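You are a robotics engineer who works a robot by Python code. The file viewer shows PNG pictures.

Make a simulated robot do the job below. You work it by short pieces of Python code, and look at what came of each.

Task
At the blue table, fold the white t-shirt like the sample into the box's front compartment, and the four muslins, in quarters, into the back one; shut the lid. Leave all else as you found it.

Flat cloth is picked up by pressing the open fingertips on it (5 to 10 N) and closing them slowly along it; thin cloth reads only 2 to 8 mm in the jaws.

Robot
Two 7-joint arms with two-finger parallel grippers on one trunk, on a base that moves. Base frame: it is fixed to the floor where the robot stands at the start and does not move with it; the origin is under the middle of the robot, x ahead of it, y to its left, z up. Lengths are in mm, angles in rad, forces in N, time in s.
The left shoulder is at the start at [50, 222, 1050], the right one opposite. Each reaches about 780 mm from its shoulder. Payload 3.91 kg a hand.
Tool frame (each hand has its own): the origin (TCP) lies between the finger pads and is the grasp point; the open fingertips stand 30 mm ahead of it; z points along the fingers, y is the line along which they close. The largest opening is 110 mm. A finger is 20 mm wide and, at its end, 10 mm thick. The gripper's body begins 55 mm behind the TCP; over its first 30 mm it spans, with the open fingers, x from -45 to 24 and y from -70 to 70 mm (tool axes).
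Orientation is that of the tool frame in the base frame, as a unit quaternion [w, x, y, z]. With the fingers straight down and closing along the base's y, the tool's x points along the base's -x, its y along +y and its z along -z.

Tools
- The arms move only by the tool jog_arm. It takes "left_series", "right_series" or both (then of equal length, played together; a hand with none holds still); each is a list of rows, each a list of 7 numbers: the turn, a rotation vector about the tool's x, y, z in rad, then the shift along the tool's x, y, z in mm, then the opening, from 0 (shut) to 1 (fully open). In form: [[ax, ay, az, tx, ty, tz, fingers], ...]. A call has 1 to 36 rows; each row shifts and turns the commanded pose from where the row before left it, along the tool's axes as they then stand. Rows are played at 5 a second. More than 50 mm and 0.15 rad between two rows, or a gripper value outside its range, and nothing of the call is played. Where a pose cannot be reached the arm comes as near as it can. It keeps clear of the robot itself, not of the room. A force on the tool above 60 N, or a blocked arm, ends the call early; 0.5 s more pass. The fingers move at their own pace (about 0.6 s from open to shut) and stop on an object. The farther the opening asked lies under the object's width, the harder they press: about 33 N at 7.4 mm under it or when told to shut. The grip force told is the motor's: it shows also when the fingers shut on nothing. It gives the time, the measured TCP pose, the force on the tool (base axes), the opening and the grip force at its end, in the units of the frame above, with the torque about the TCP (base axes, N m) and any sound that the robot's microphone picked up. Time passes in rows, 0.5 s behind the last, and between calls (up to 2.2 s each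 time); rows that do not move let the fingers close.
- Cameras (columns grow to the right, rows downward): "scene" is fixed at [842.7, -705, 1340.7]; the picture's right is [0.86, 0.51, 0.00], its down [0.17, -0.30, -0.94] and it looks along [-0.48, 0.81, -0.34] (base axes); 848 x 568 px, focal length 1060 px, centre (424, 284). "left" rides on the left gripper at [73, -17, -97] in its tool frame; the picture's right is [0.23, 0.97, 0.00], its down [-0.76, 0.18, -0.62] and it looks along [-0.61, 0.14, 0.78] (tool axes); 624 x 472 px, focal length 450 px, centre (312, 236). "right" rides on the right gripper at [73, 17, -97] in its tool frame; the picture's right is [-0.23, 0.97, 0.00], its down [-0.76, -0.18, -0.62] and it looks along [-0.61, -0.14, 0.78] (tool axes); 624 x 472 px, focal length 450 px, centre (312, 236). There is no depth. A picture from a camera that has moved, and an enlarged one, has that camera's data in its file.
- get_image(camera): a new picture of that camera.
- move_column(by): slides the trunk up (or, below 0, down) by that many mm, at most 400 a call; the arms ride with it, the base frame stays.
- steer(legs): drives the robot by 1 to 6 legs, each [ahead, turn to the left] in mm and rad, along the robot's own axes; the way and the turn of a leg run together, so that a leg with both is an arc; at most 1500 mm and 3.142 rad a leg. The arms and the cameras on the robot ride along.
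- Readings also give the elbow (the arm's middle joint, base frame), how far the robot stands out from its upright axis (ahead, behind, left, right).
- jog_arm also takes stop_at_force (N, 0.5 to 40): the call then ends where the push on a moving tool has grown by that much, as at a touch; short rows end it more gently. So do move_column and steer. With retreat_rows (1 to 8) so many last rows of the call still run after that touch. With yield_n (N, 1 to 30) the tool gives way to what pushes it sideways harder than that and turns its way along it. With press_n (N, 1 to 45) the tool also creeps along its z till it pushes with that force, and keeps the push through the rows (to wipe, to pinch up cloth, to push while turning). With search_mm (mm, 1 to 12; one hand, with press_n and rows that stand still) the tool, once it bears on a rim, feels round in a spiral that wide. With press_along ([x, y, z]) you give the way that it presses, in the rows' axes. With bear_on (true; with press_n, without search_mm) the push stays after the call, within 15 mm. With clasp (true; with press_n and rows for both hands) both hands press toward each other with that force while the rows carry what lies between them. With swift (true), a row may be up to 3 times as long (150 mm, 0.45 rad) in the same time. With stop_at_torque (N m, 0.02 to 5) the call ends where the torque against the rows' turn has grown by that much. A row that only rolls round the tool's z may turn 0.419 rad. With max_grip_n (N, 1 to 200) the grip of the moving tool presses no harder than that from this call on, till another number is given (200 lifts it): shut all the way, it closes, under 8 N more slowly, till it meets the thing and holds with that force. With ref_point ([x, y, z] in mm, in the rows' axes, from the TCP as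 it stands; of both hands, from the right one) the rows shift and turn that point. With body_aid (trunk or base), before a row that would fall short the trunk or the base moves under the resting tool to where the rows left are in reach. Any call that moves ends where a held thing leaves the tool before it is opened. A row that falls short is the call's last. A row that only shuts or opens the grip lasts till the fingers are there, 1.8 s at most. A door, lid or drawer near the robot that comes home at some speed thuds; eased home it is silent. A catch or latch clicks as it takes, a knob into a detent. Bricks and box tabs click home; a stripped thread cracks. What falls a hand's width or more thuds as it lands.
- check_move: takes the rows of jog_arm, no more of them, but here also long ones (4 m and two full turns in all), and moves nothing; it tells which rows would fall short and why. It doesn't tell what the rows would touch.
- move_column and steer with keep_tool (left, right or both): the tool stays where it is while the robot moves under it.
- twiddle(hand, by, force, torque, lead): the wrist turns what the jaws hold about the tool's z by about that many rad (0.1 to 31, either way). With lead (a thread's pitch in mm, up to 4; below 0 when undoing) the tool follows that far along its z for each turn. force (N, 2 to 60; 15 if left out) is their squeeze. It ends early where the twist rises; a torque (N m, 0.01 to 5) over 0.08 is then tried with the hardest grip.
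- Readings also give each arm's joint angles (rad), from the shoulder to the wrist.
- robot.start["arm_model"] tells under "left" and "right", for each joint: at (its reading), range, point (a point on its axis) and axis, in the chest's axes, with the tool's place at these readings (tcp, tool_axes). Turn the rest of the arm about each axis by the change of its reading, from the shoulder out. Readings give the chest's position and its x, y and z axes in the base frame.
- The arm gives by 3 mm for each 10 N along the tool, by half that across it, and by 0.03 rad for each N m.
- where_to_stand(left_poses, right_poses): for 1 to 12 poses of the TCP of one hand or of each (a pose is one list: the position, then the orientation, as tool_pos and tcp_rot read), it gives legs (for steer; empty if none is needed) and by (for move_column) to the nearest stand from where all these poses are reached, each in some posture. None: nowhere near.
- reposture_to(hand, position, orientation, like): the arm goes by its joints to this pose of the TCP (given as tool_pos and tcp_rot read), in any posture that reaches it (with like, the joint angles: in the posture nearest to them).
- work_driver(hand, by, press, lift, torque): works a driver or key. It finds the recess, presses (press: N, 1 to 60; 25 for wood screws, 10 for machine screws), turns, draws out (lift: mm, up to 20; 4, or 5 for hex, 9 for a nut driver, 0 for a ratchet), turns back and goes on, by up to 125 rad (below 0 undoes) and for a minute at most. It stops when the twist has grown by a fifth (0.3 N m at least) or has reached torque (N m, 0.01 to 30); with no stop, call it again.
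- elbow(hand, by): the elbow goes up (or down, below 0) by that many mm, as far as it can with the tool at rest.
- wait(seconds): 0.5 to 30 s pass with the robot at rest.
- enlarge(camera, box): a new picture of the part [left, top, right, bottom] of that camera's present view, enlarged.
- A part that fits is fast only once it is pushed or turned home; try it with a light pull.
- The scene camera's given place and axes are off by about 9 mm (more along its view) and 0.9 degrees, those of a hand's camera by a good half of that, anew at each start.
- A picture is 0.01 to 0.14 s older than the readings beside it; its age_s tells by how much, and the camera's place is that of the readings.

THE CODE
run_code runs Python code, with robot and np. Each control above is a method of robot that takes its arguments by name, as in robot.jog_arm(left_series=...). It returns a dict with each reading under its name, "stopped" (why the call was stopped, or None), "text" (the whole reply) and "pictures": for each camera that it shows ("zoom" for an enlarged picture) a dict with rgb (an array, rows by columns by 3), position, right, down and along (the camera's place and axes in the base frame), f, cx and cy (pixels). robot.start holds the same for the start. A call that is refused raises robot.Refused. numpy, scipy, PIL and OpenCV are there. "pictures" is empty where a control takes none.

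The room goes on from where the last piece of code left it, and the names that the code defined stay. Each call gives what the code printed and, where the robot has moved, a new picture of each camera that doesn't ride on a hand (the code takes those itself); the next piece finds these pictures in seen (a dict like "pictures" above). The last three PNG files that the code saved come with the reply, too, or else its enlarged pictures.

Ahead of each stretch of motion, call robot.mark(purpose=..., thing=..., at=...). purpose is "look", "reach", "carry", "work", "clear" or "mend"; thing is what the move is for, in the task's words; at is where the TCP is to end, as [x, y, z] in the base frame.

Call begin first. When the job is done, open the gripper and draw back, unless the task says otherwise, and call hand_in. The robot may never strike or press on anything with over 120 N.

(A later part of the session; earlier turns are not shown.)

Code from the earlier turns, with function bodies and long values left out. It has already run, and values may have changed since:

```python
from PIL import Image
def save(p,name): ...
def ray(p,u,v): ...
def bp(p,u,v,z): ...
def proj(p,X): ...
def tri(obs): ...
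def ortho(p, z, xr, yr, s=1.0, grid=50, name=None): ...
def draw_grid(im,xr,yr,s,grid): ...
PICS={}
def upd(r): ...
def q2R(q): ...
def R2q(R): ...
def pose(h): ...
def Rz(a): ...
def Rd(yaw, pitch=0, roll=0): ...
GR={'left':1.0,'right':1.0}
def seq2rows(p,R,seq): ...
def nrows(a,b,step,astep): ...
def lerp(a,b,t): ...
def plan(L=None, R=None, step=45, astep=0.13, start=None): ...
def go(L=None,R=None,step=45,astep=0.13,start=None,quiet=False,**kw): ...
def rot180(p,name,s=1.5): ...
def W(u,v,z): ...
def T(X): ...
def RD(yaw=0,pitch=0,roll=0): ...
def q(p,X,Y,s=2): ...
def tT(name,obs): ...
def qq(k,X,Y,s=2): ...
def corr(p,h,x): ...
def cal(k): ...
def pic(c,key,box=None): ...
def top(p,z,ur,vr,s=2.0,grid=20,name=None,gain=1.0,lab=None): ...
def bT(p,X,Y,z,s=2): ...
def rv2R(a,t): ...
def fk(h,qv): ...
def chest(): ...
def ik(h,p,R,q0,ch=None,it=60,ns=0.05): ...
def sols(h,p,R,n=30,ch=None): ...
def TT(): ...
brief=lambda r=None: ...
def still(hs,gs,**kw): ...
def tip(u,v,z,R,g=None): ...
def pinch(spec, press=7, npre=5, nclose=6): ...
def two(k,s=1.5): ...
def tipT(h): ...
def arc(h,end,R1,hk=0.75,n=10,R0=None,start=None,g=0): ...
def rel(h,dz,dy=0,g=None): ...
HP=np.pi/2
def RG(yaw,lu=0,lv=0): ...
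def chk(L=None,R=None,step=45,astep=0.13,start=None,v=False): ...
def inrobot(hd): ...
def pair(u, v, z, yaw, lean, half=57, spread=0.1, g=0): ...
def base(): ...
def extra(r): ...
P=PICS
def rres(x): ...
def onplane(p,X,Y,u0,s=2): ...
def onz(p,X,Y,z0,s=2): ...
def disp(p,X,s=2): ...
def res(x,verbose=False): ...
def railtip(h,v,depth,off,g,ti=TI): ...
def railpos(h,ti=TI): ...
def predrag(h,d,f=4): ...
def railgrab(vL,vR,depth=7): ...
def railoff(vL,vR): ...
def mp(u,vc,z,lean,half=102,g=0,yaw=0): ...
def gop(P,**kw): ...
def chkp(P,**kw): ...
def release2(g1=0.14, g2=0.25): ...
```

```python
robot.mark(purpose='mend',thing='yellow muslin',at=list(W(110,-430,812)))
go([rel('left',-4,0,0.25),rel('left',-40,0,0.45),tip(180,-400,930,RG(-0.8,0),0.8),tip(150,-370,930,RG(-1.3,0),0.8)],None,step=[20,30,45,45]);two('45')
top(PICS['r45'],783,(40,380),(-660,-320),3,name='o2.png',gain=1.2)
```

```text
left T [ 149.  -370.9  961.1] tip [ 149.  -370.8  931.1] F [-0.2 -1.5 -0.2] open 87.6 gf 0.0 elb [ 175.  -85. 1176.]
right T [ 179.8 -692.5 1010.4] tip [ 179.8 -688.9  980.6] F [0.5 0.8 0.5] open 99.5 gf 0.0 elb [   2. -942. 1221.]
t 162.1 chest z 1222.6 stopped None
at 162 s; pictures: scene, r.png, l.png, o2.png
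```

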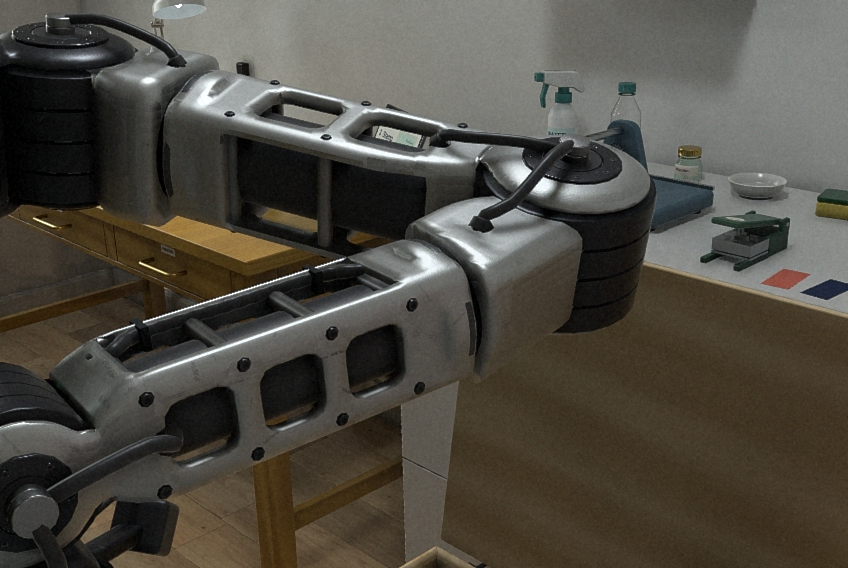

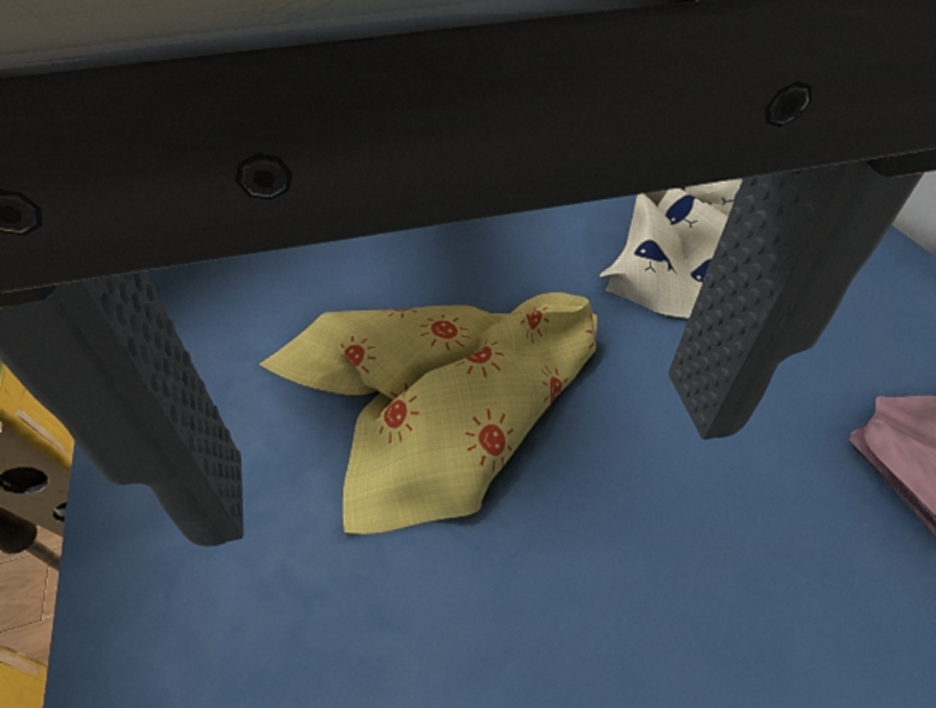

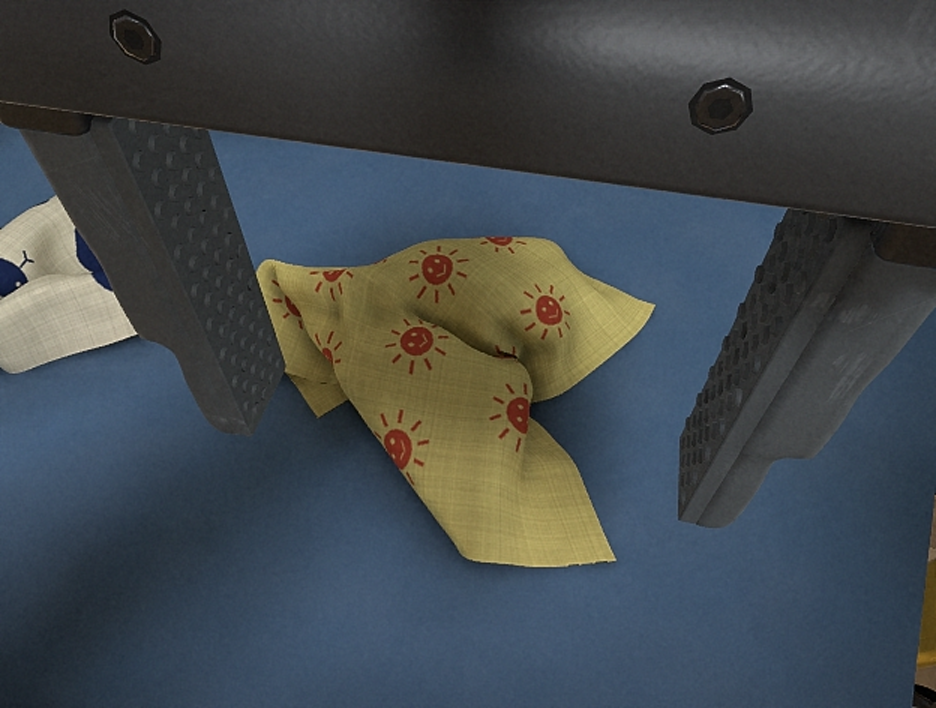

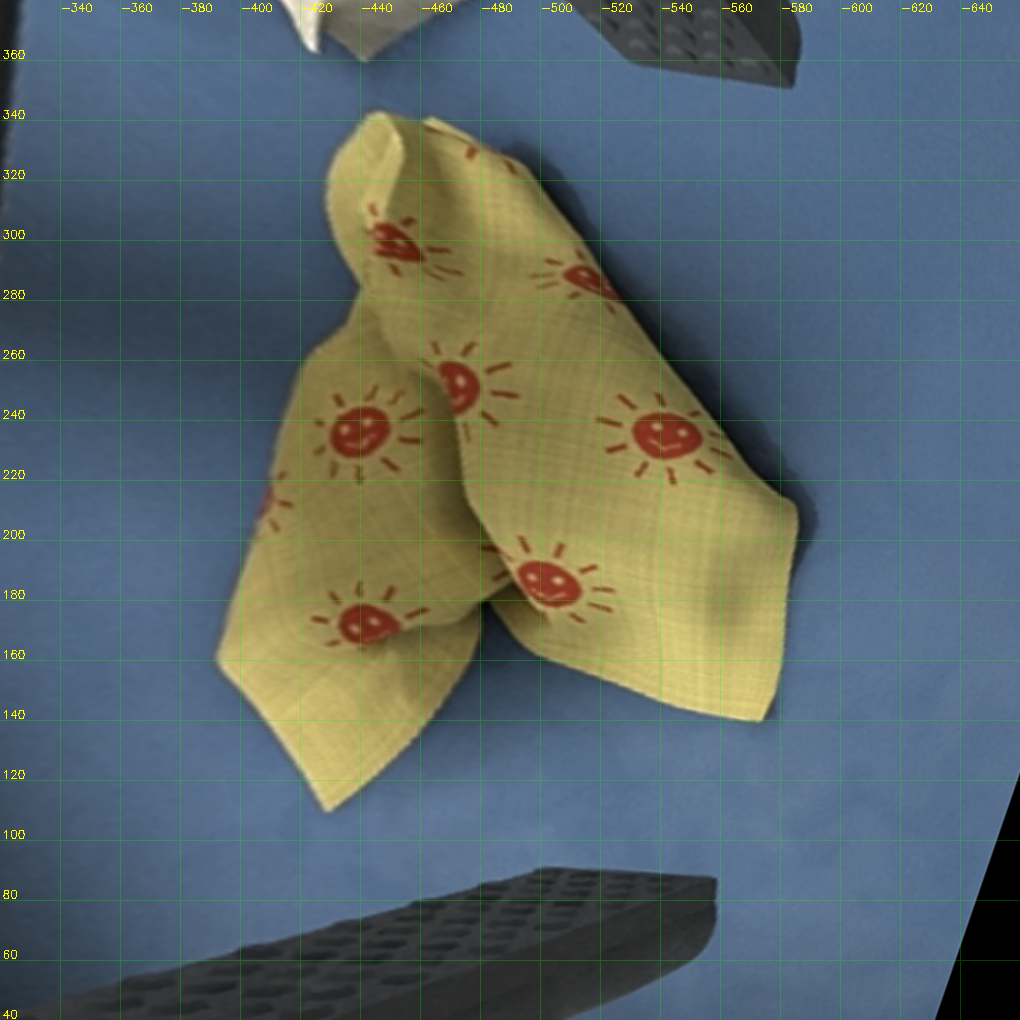

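```python
RL=RG(-HP+0.55);RR=RG(HP-0.12);g=32/110
Lw=[tip(137,-424,830,RL,g),tip(137,-424,788,RL,g)];Rw=[tip(166,-566,830,RR,g),tip(166,-566,788,RR,g)]
if chk(Lw,Rw,step=[40,20],v=True):
    go(Lw,Rw,step=[40,20],quiet=True);two('46a')
    pinch({'left':(32,0),'right':(32,0)},npre=6,press=7,nclose=5);two('46')
```

```text
chk 8 every row is in reach
left T [ 137.  -424.5  811.4] tip [ 136.8 -424.4  781.4] F [-0.5  1.8  7.6] open 2.1 gf 17.2 elb [ 165. -149. 1082.]
right T [ 166.4 -565.6  810.9] tip [ 166.3 -565.7  780.9] F [-1.8 -1.   6.9] open 1.6 gf 13.2 elb [ 135. -826. 1121.]
t 172.0 chest z 1222.0 stopped None
at 172 s; pictures: scene, r.png, l.png
```

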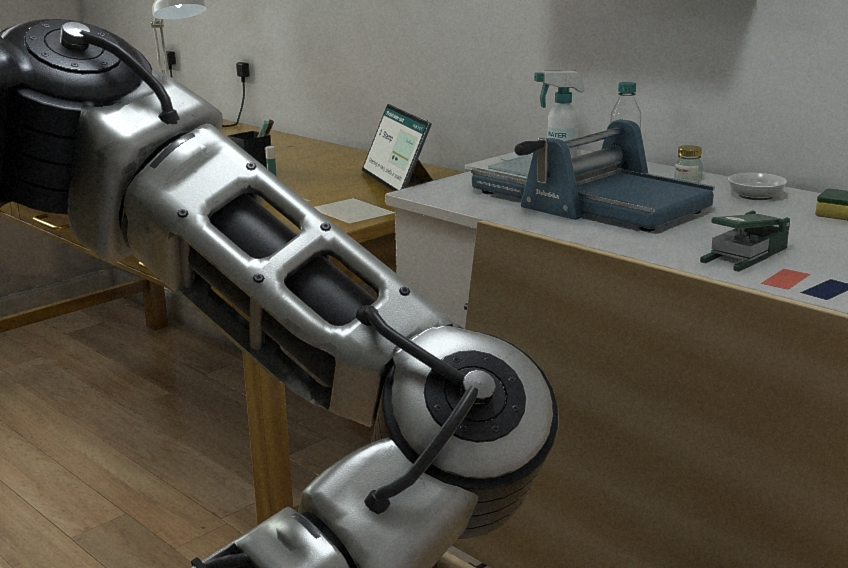

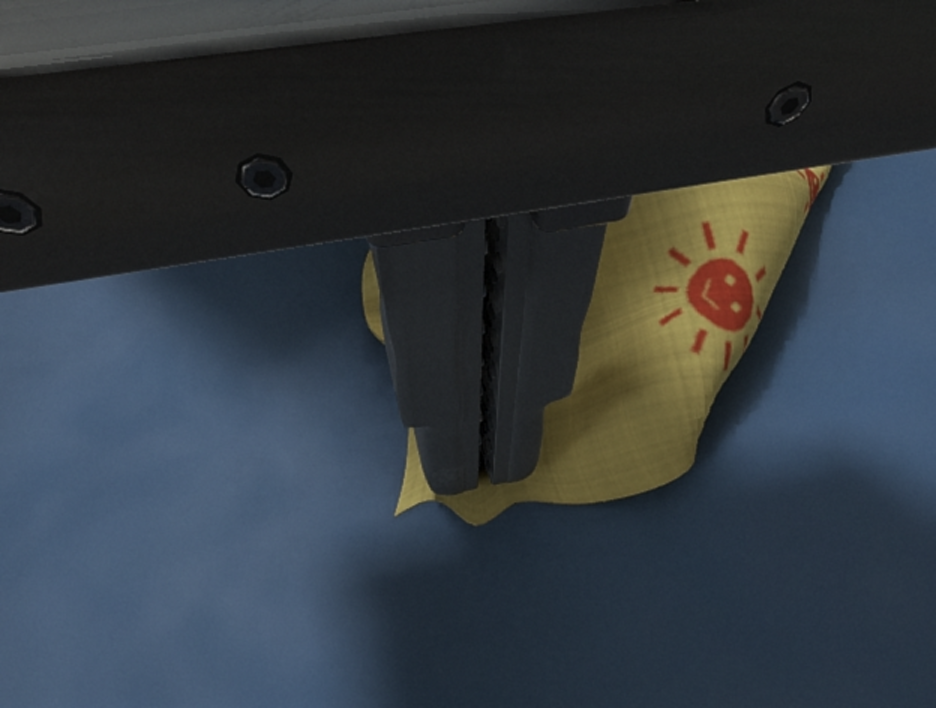

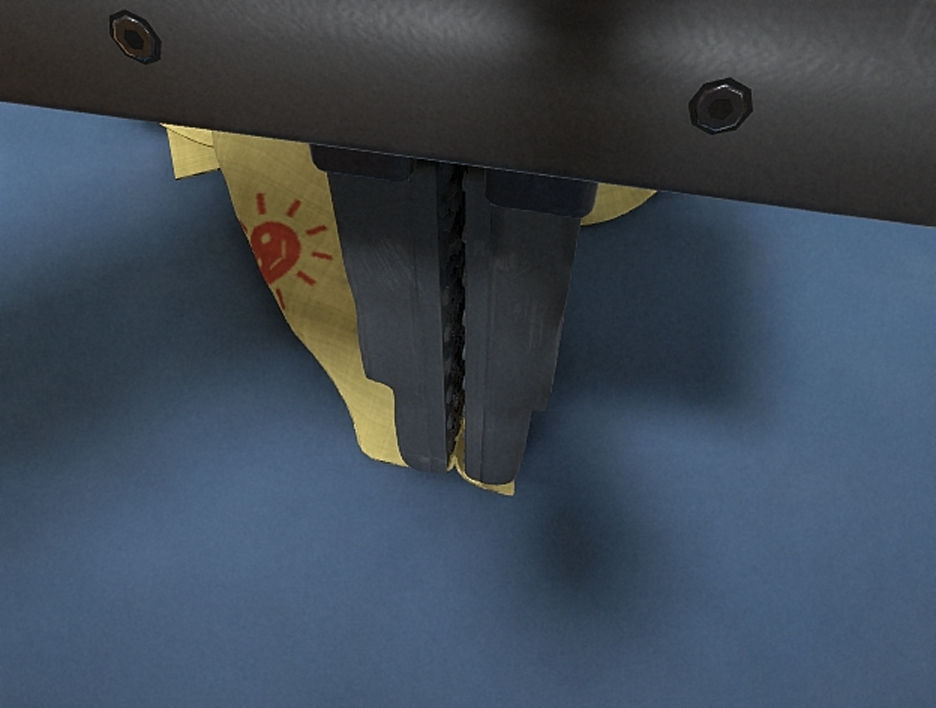

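```python
go([tip(140,-420,815,RG(-HP+0.5),0),tip(165,-385,900,RG(-HP+0.15),0),tip(175,-375,985,RG(-HP),0),tip(140,-374,1025,RG(-HP),0)],
   [tip(166,-568,815,RG(HP-0.1),0),tip(170,-578,900,RG(HP),0),tip(175,-583,985,RG(HP),0),tip(140,-584,1025,RG(HP),0)],step=[16,28,30,25]);two('47')
```

```text
!! left off by [ 0.07  1.68 -2.7 ]
left T [ 139.6 -372.4 1052.3] tip [ 139.6 -372.5 1022.3] F [ 0.5 -2.3 -1.5] open 2.1 gf 17.3 elb [ 179.  -86. 1233.]
right T [ 140.3 -584.8 1052.5] tip [ 140.4 -584.7 1022.5] F [ 1.6 -0.7  0.8] open 1.6 gf 13.3 elb [ 115. -873. 1248.]
t 175.1 chest z 1223.5 stopped None
at 177 s; pictures: scene, r.png, l.png
```

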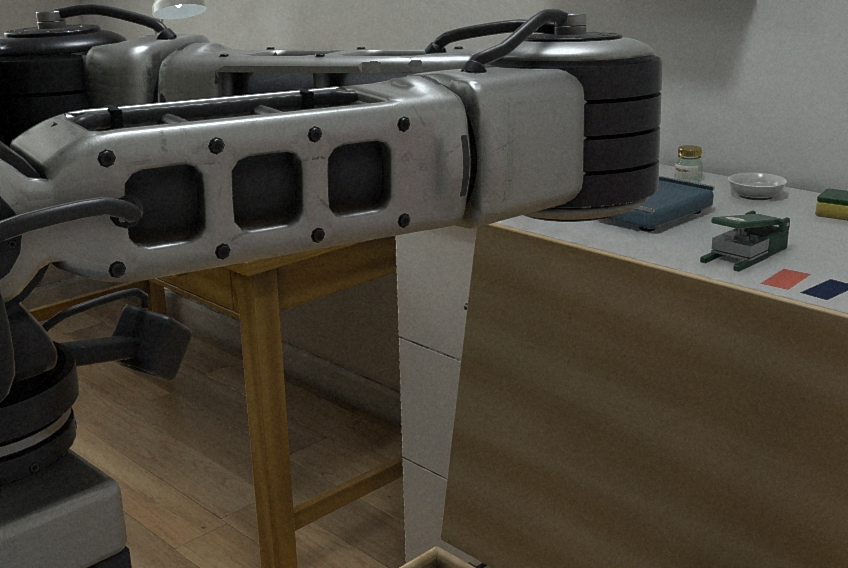

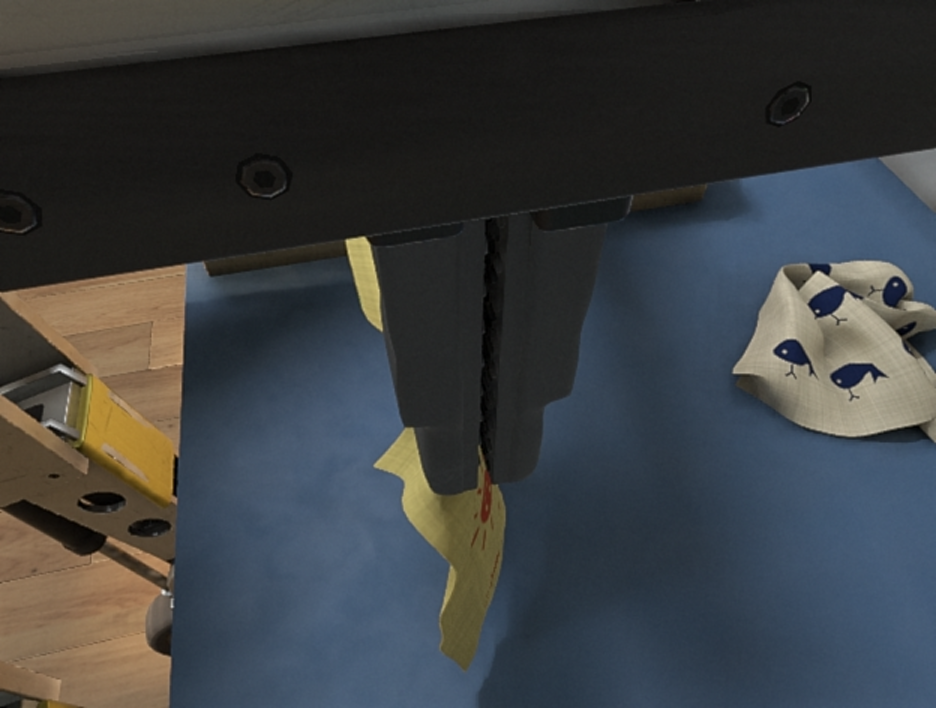

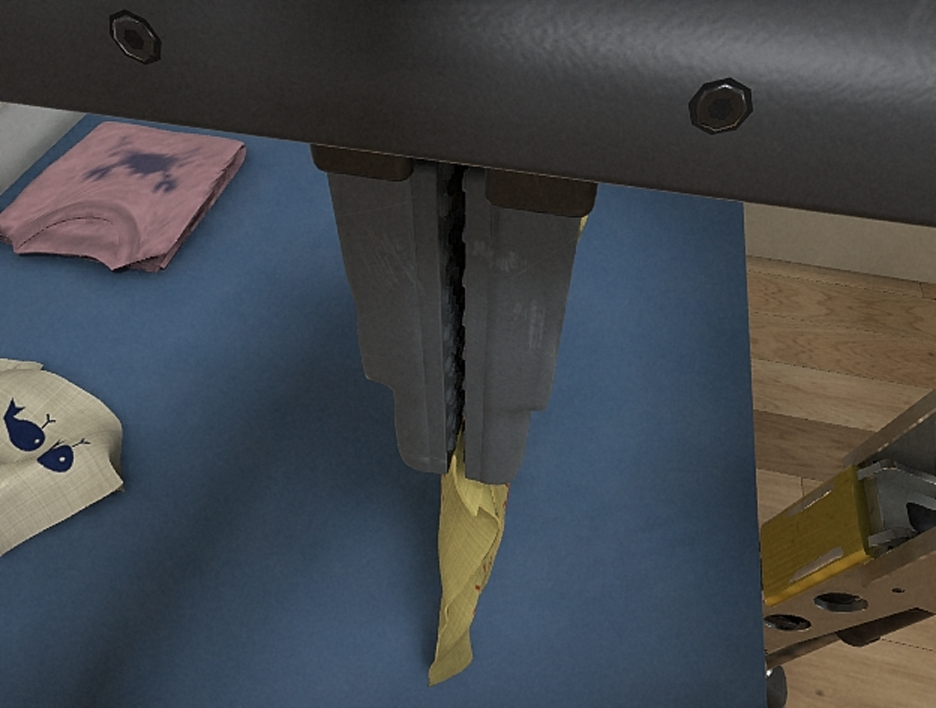

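```python
robot.mark(purpose='work',thing='yellow muslin',at=list(W(135,-584,815)))
Pp=[mp(95,-479,1005,0,105),mp(98,-479,980,0,105),mp(125,-479,950,0,105),mp(185,-479,900,0,105),mp(245,-479,872,0,105)]
gop(Pp,step=[25,15,16,22,22]);two('48')
```

```text
> right hand out of reach, approached as far as the arm can: row 2 (row 2: joint 4 at its end (1 is at the shoulder); short by 23.0 mm and 0.0 rad)
!! left off by [-145.56   37.16  132.9 ]
!! right off by [-123.89   32.23  141.3 ]
left T [  94.8 -374.6 1034.9] tip [  94.8 -374.7 1004.9] F [ 0.8 -0.4  0.4] open 2.1 gf 16.2 elb [ 185. -100. 1228.]
right T [ 117.  -583.9 1043.3] tip [ 117.  -583.9 1013.3] F [-0.7  0.   1.7] open 1.6 gf 13.1 elb [ 116. -873. 1244.]
t 178.0 chest z 1224.3 stopped None
at 179 s; pictures: scene, r.png, l.png
```

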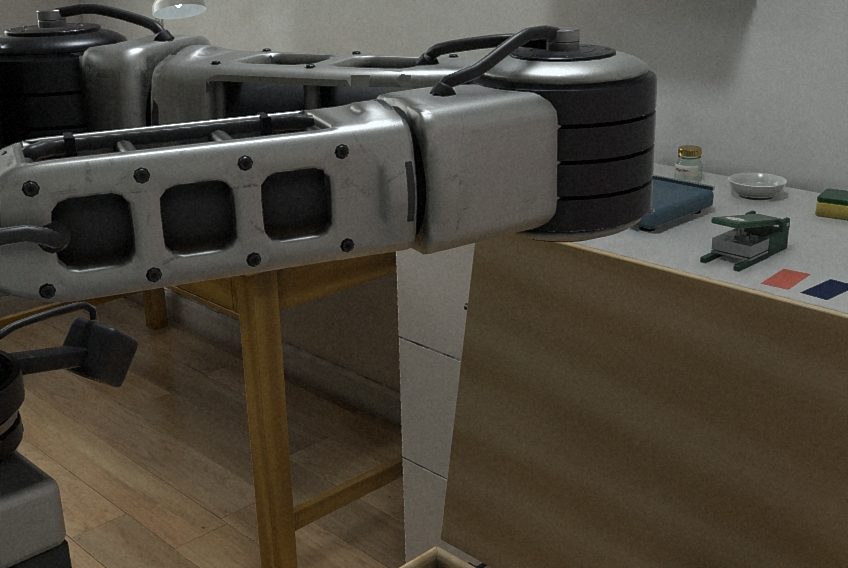

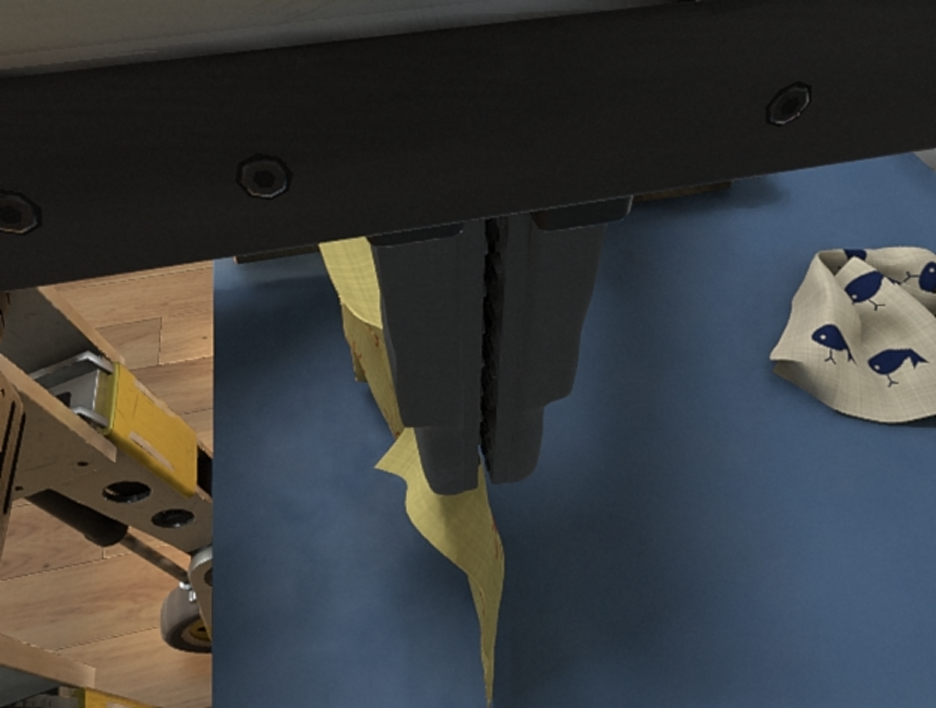

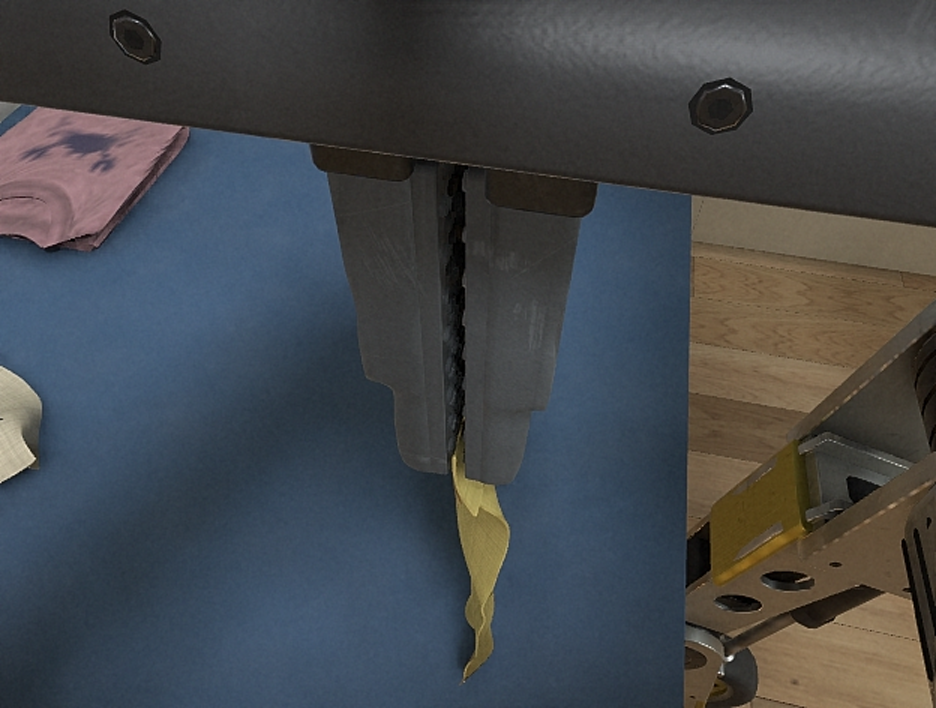

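```python
_go=go
class Unreach(Exception): pass
def go(L=None,R=None,step=45,astep=0.13,**kw):
    rows,seq=plan(L,R,step,astep)
    n=len(next(iter(rows.values())))
    if n<=36:
        t=robot.check_move(**rows)['text']
        if 'every row' not in t:
            print(t)
            for h in seq: print(h,[(i+1,tuple(int(x) for x in T(s[0]))) for i,s in enumerate(seq[h])])
            raise Unreach()
    elif not chk(L,R,step,astep,v=True): raise Unreach()
    return _go(L,R,step,astep,**kw)
Pp=[mp(118,-479,1002,-0.1,105),mp(124,-479,980,-0.12,105),mp(150,-479,950,-0.12,105),mp(208,-479,900,-0.1,105),mp(268,-479,872,-0.05,105)]
gop(Pp,step=[20,15,16,22,22]);two('48')
```

```text
left T [ 269.6 -373.   902.2] tip [ 268.1 -372.9  872.2] F [-1.2 -0.9  0.2] open 2.1 gf 16.7 elb [ 183. -111. 1161.]
right T [ 269.  -582.6  901.5] tip [ 267.4 -582.6  871.5] F [0.7 1.6 0.5] open 1.6 gf 13.2 elb [ 152. -826. 1176.]
t 184.3 chest z 1222.7 stopped None
at 184 s; pictures: scene, r.png, l.png
```

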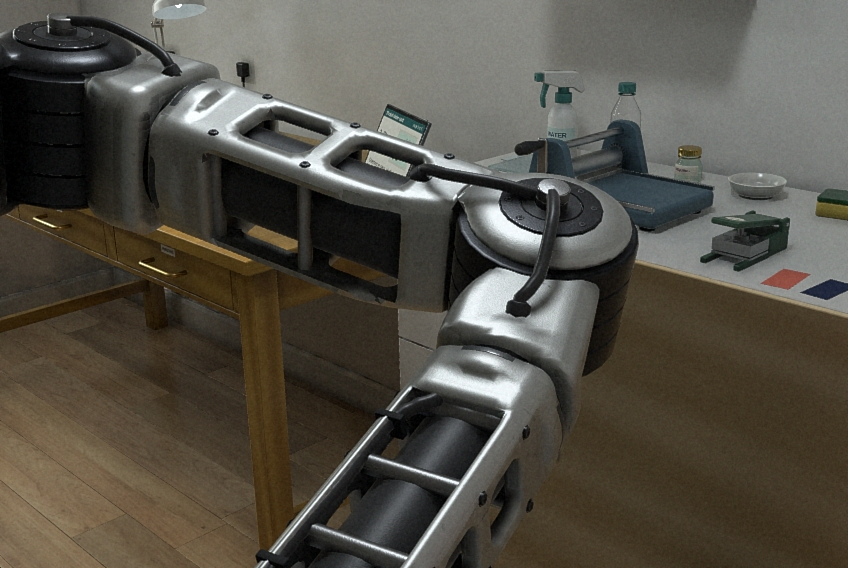

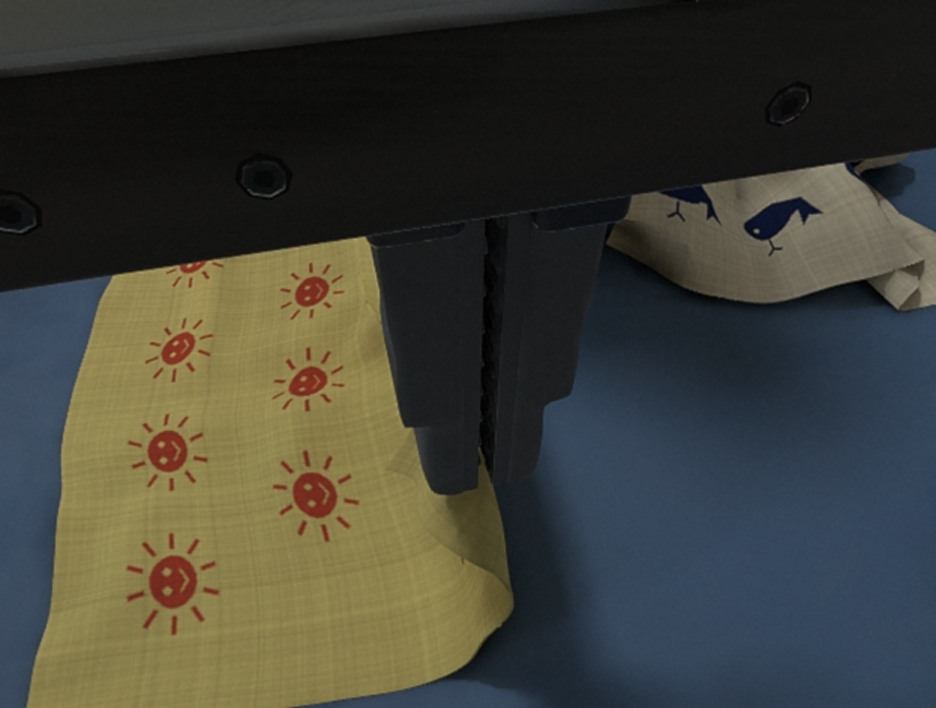

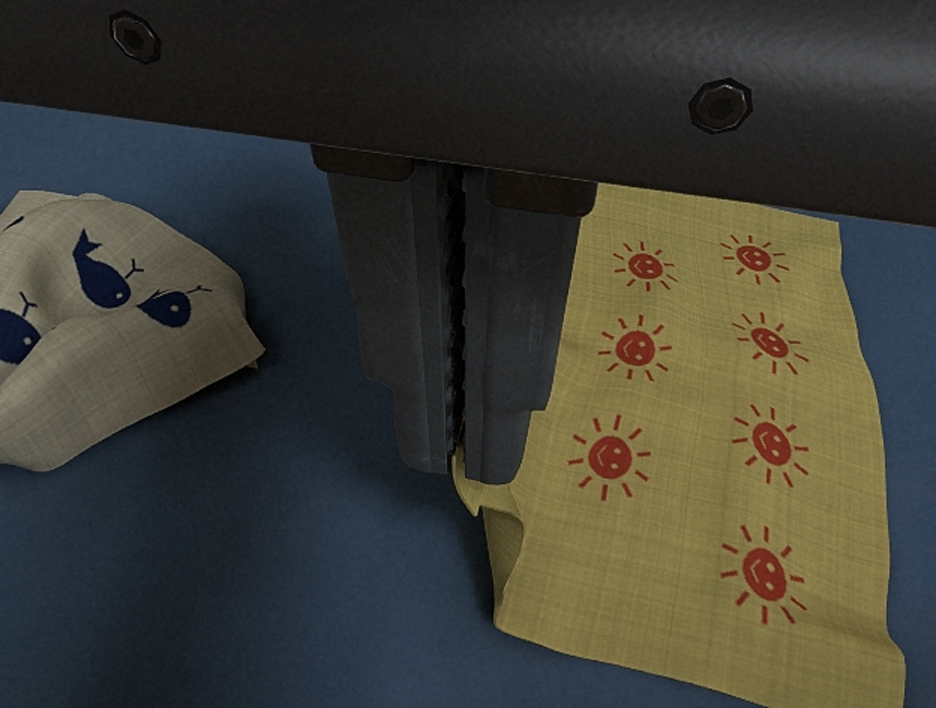

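```python
def both(k,z,ur,vr,s=2.5,name='o2.png'):
    a=top(PICS['l'+k],z,ur,vr,s,gain=1.25);b=top(PICS['r'+k],z,ur,vr,s,gain=1.25)
    Image.fromarray(np.hstack([a,b])).save(name)
both('48',782,(80,300),(-620,-340),2.4)
```

```text
at 184 s; pictures: o2.png
```

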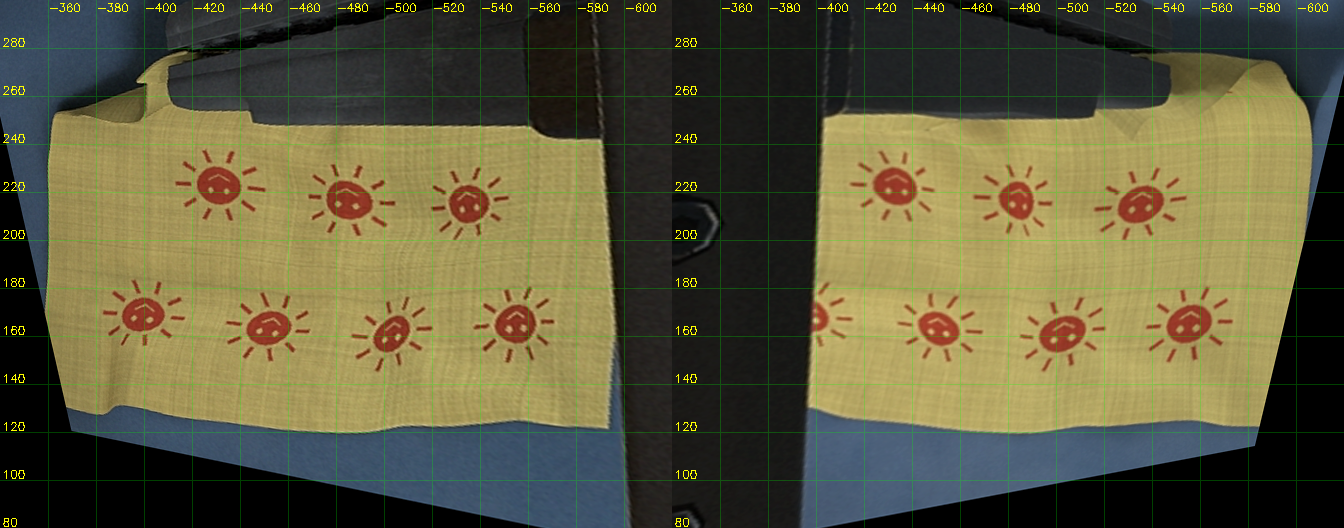

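```python
pathL=[(245,878),(208,862),(182,830),(170,798)]
Lw=[tip(u,-373,z,RG(-HP,0.0),0) for u,z in pathL];Rw=[tip(u-7*(i+1)/4,-583,z,RG(HP,0.0),0) for i,(u,z) in enumerate(pathL)]
go(Lw,Rw,step=18);two('49')
```

```text
left T [ 170.3 -372.9  827.5] tip [ 170.3 -372.9  797.5] F [ 0.1  0.8 -0.4] open 2.1 gf 17.0 elb [ 165. -101. 1116.]
right T [ 162.7 -583.4  827.8] tip [ 162.8 -583.5  797.8] F [ 2.  -0.6  1.1] open 1.6 gf 13.1 elb [ 125. -845. 1134.]
t 186.9 chest z 1221.8 stopped None
at 187 s; pictures: scene, r.png, l.png
```

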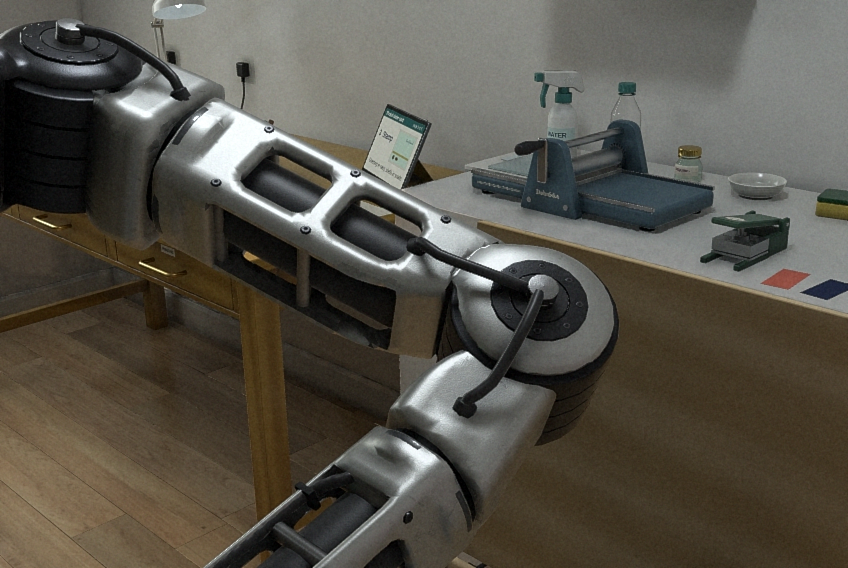

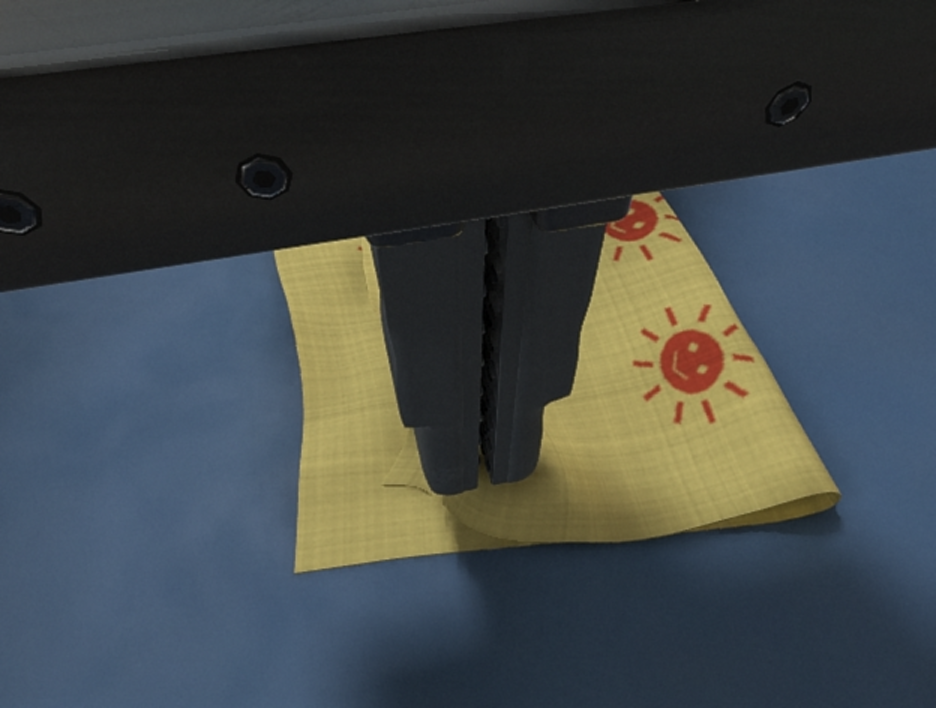

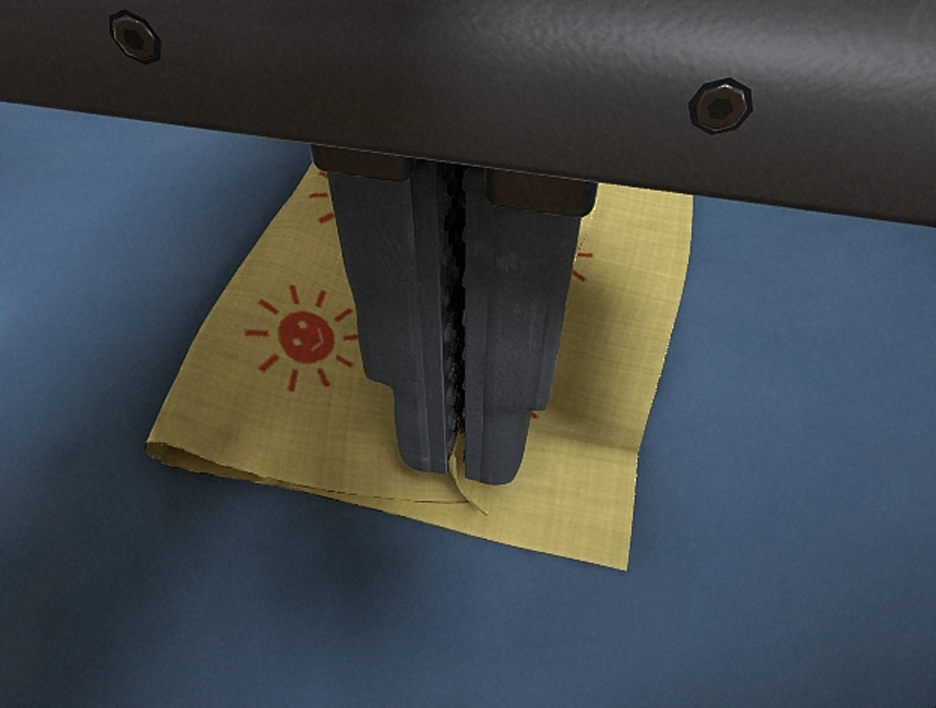

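```python
print(bT(P['l49'],627,570,781,1.5),bT(P['l49'],146,450,785,1.5),bT(P['r49'],295,573,781,1.5),bT(P['r49'],840,497,785,1.5))
def unpinch(spec,press=4,npre=4,n=5):
    rows={}
    for h,(op,side) in spec.items():
        rr=[[0,0,0,0,0,0,0]]*npre
        for i in range(n):
            rr=rr+[[0,0,0,0,float(-side*op/2/n),0,float((2+op*(i+1)/n)/110)]]
        rows[h+'_series']=rr;GR[h]=rr[-1][6]
    r=upd(robot.jog_arm(**rows,press_n=press));extra(r);TT();return r
go([tip(169,-373,786,RG(-HP),0)],[tip(160,-583,786,RG(HP),0)],step=12,quiet=True)
unpinch({'left':(32,1),'right':(32,-1)});two('50')
```

```text
[ 132.6  -357.81  781.  ] [ 243.72 -360.74  785.  ] [ 119.17 -595.75  781.  ] [ 245.23 -607.48  785.  ]
left T [ 152.8 -373.1  816.9] tip [ 152.8 -373.   786.9] F [ 0.8 -0.3 -0.1] open 33.5 gf 0.1 elb [ 161. -103. 1106.]
right T [ 144.4 -583.7  815. ] tip [ 144.4 -583.6  785. ] F [ 0.9 -0.6  2.7] open 33.5 gf 0.1 elb [ 119. -846. 1124.]
t 189.9 chest z 1221.8 stopped None
at 190 s; pictures: scene, r.png, l.png
```

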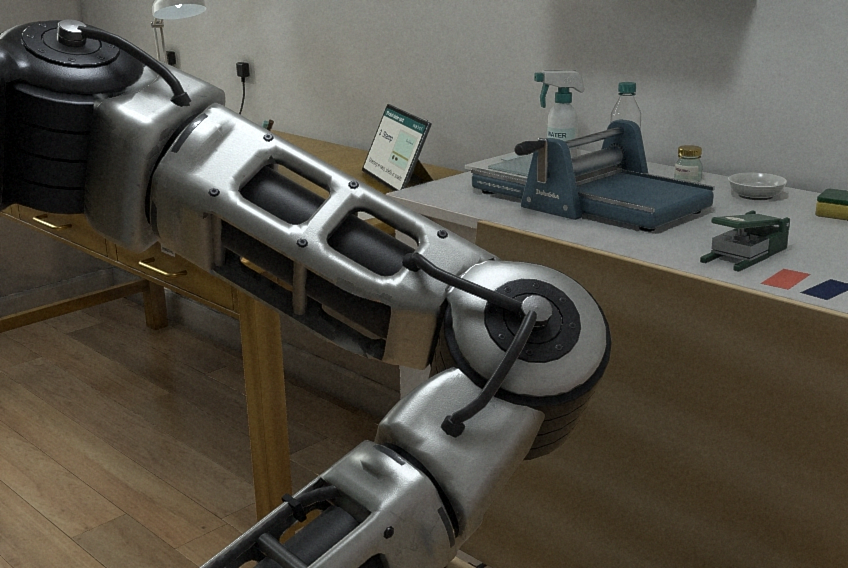

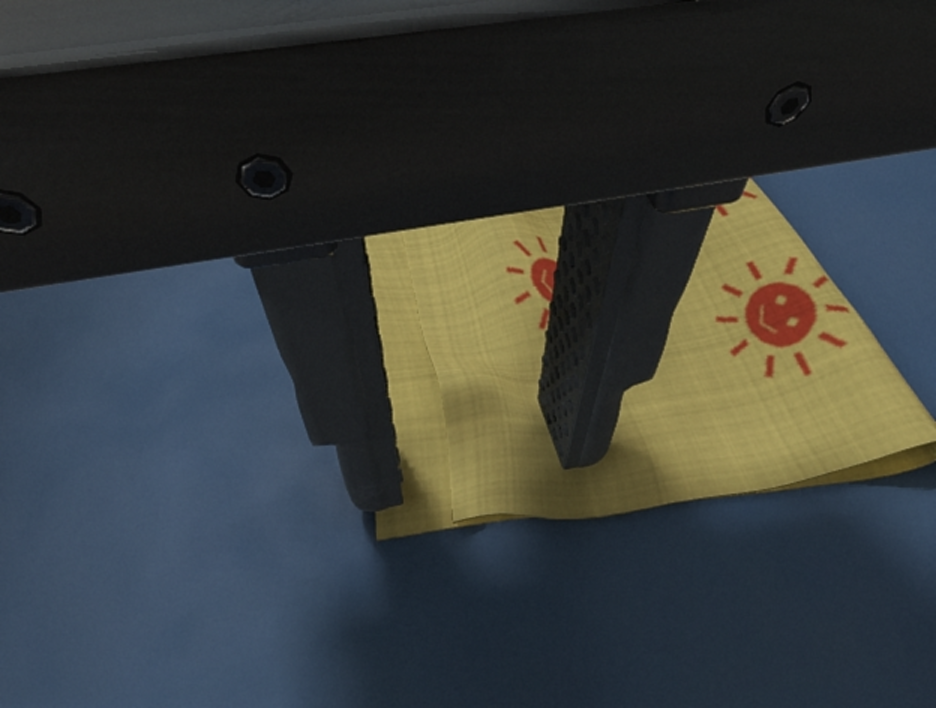

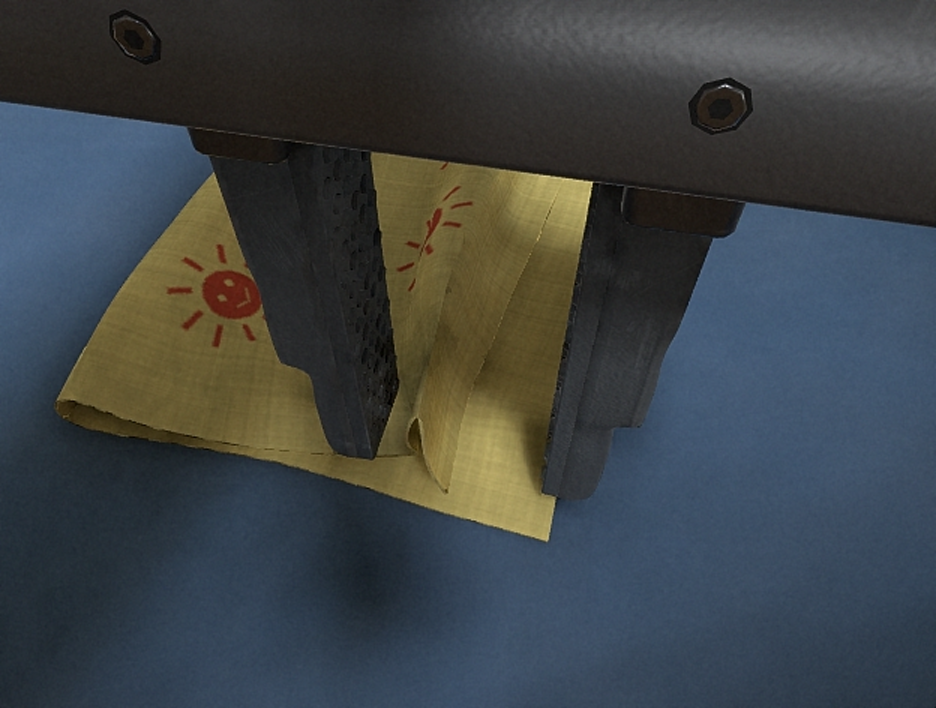

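```python
g=32/110
robot.mark(purpose='work',thing='yellow muslin',at=list(W(128,-373,812)))
go([tip(150,-373,800,RG(-HP),g),tip(141,-373,798,RG(-HP),g),tip(133,-373,786,RG(-HP),g),tip(128,-373,783,RG(-HP),g),tip(128,-373,800,RG(-HP),g),tip(125,-375,850,RG(-HP+0.2),0.5),tip(100,-430,920,RG(-0.6,0.0),0.8)],
   [tip(144,-584,800,RG(HP),g),tip(146,-586,815,RG(HP),g),tip(150,-590,830,RG(HP),g),tip(155,-595,845,RG(HP),g),tip(165,-600,865,RG(HP),0.5),tip(200,-600,900,RG(HP+0.2),0.7),tip(290,-560,930,RG(2.5,0.0),0.8)],step=[15,15,15,18,25,35,45]);two('51')
both('51',783,(90,290),(-620,-340),2.4)
```

```text
left T [  99.9 -429.6  950.3] tip [ 100.  -429.7  920.3] F [-0.8  1.6 -0.4] open 88.1 gf 0.1 elb [ 179. -154. 1111.]
right T [ 289.5 -558.8  959.3] tip [ 289.3 -558.9  929.3] F [ 0.8 -0.6  2.4] open 88.4 gf 0.1 elb [ 165. -812. 1207.]
t 193.7 chest z 1222.3 stopped None
at 194 s; pictures: scene, r.png, l.png, o2.png
```

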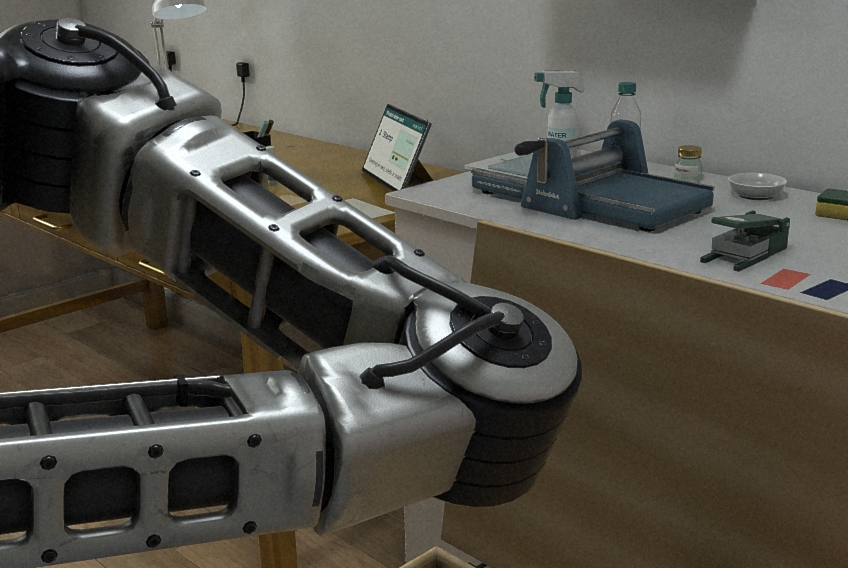

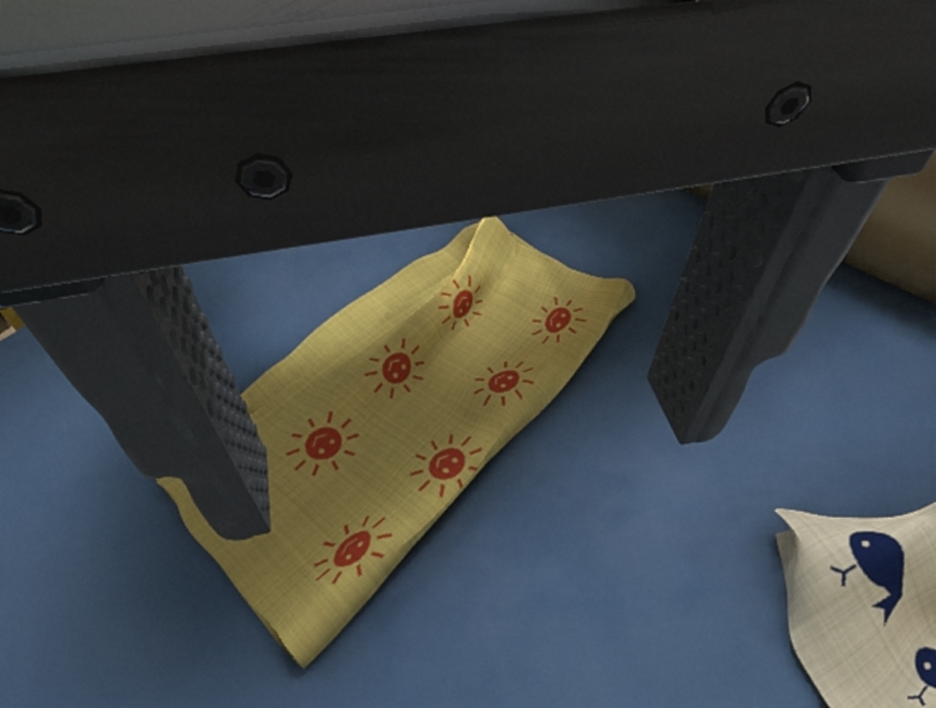

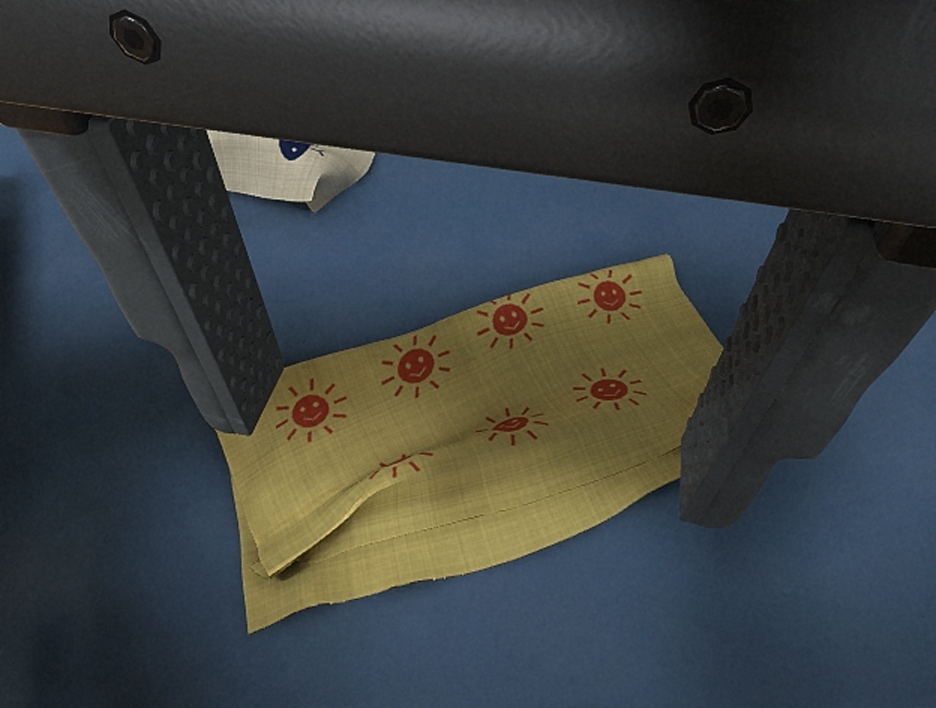

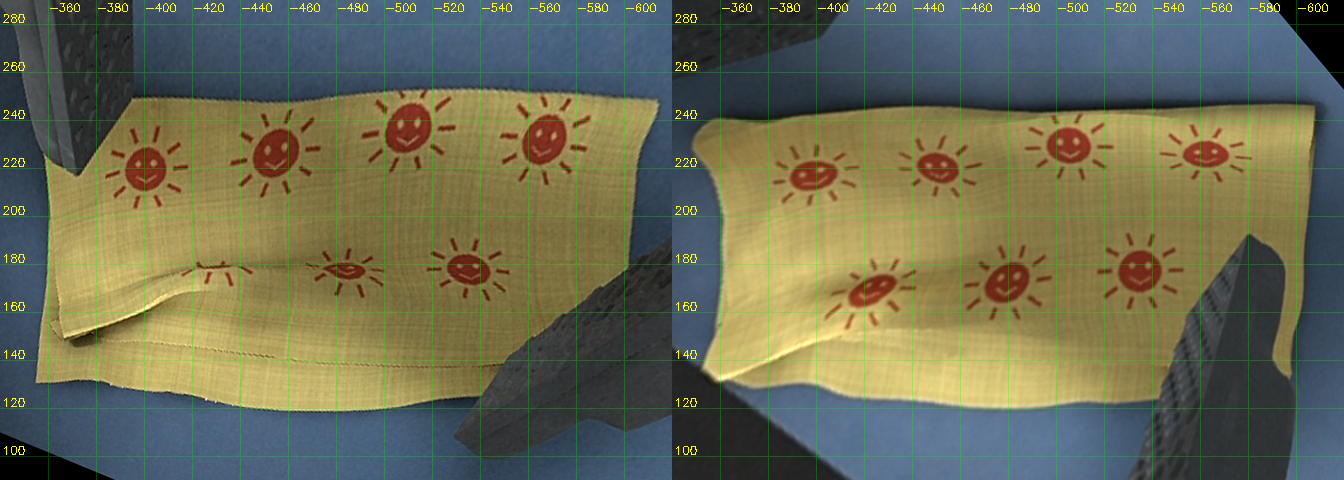

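```python
rot180(pic('left','l51z',[330,40,480,190]),'z1.png',2)
rot180(pic('right','r51z',[190,230,350,340]),'z2.png',2)
for a,b in[((310,410),(558,320)),((415,366),(503,381)),((510,319),(447,463)),((608,295),(352,549)),((608,389),(323,443)),((510,423),(396,367)),((269,576),(487,217))]:
    tT('pt',[q(P['l51'],*a,1.5),q(P['r51'],*b,1.5)])
```

```text
pt [ 218. -401.  785.] [(-0.2, -0.1), (-0.2, 0.1)]
pt [ 222. -454.  788.] [(-0.5, -0.2), (-0.5, 0.2)]
pt [ 232. -508.  789.] [(0.0, 0.0), (0.0, -0.0)]
pt [ 228. -563.  789.] [(-0.7, -0.1), (-0.9, 0.2)]
pt [ 177. -535.  784.] [(-0.6, -0.1), (-0.6, 0.1)]
pt [ 175. -482.  789.] [(-0.5, -0.1), (-0.4, 0.1)]
pt [ 143. -369.  797.] [(-1.2, -0.4), (-0.7, 0.3)]
at 194 s; pictures: z1.png, z2.png
```

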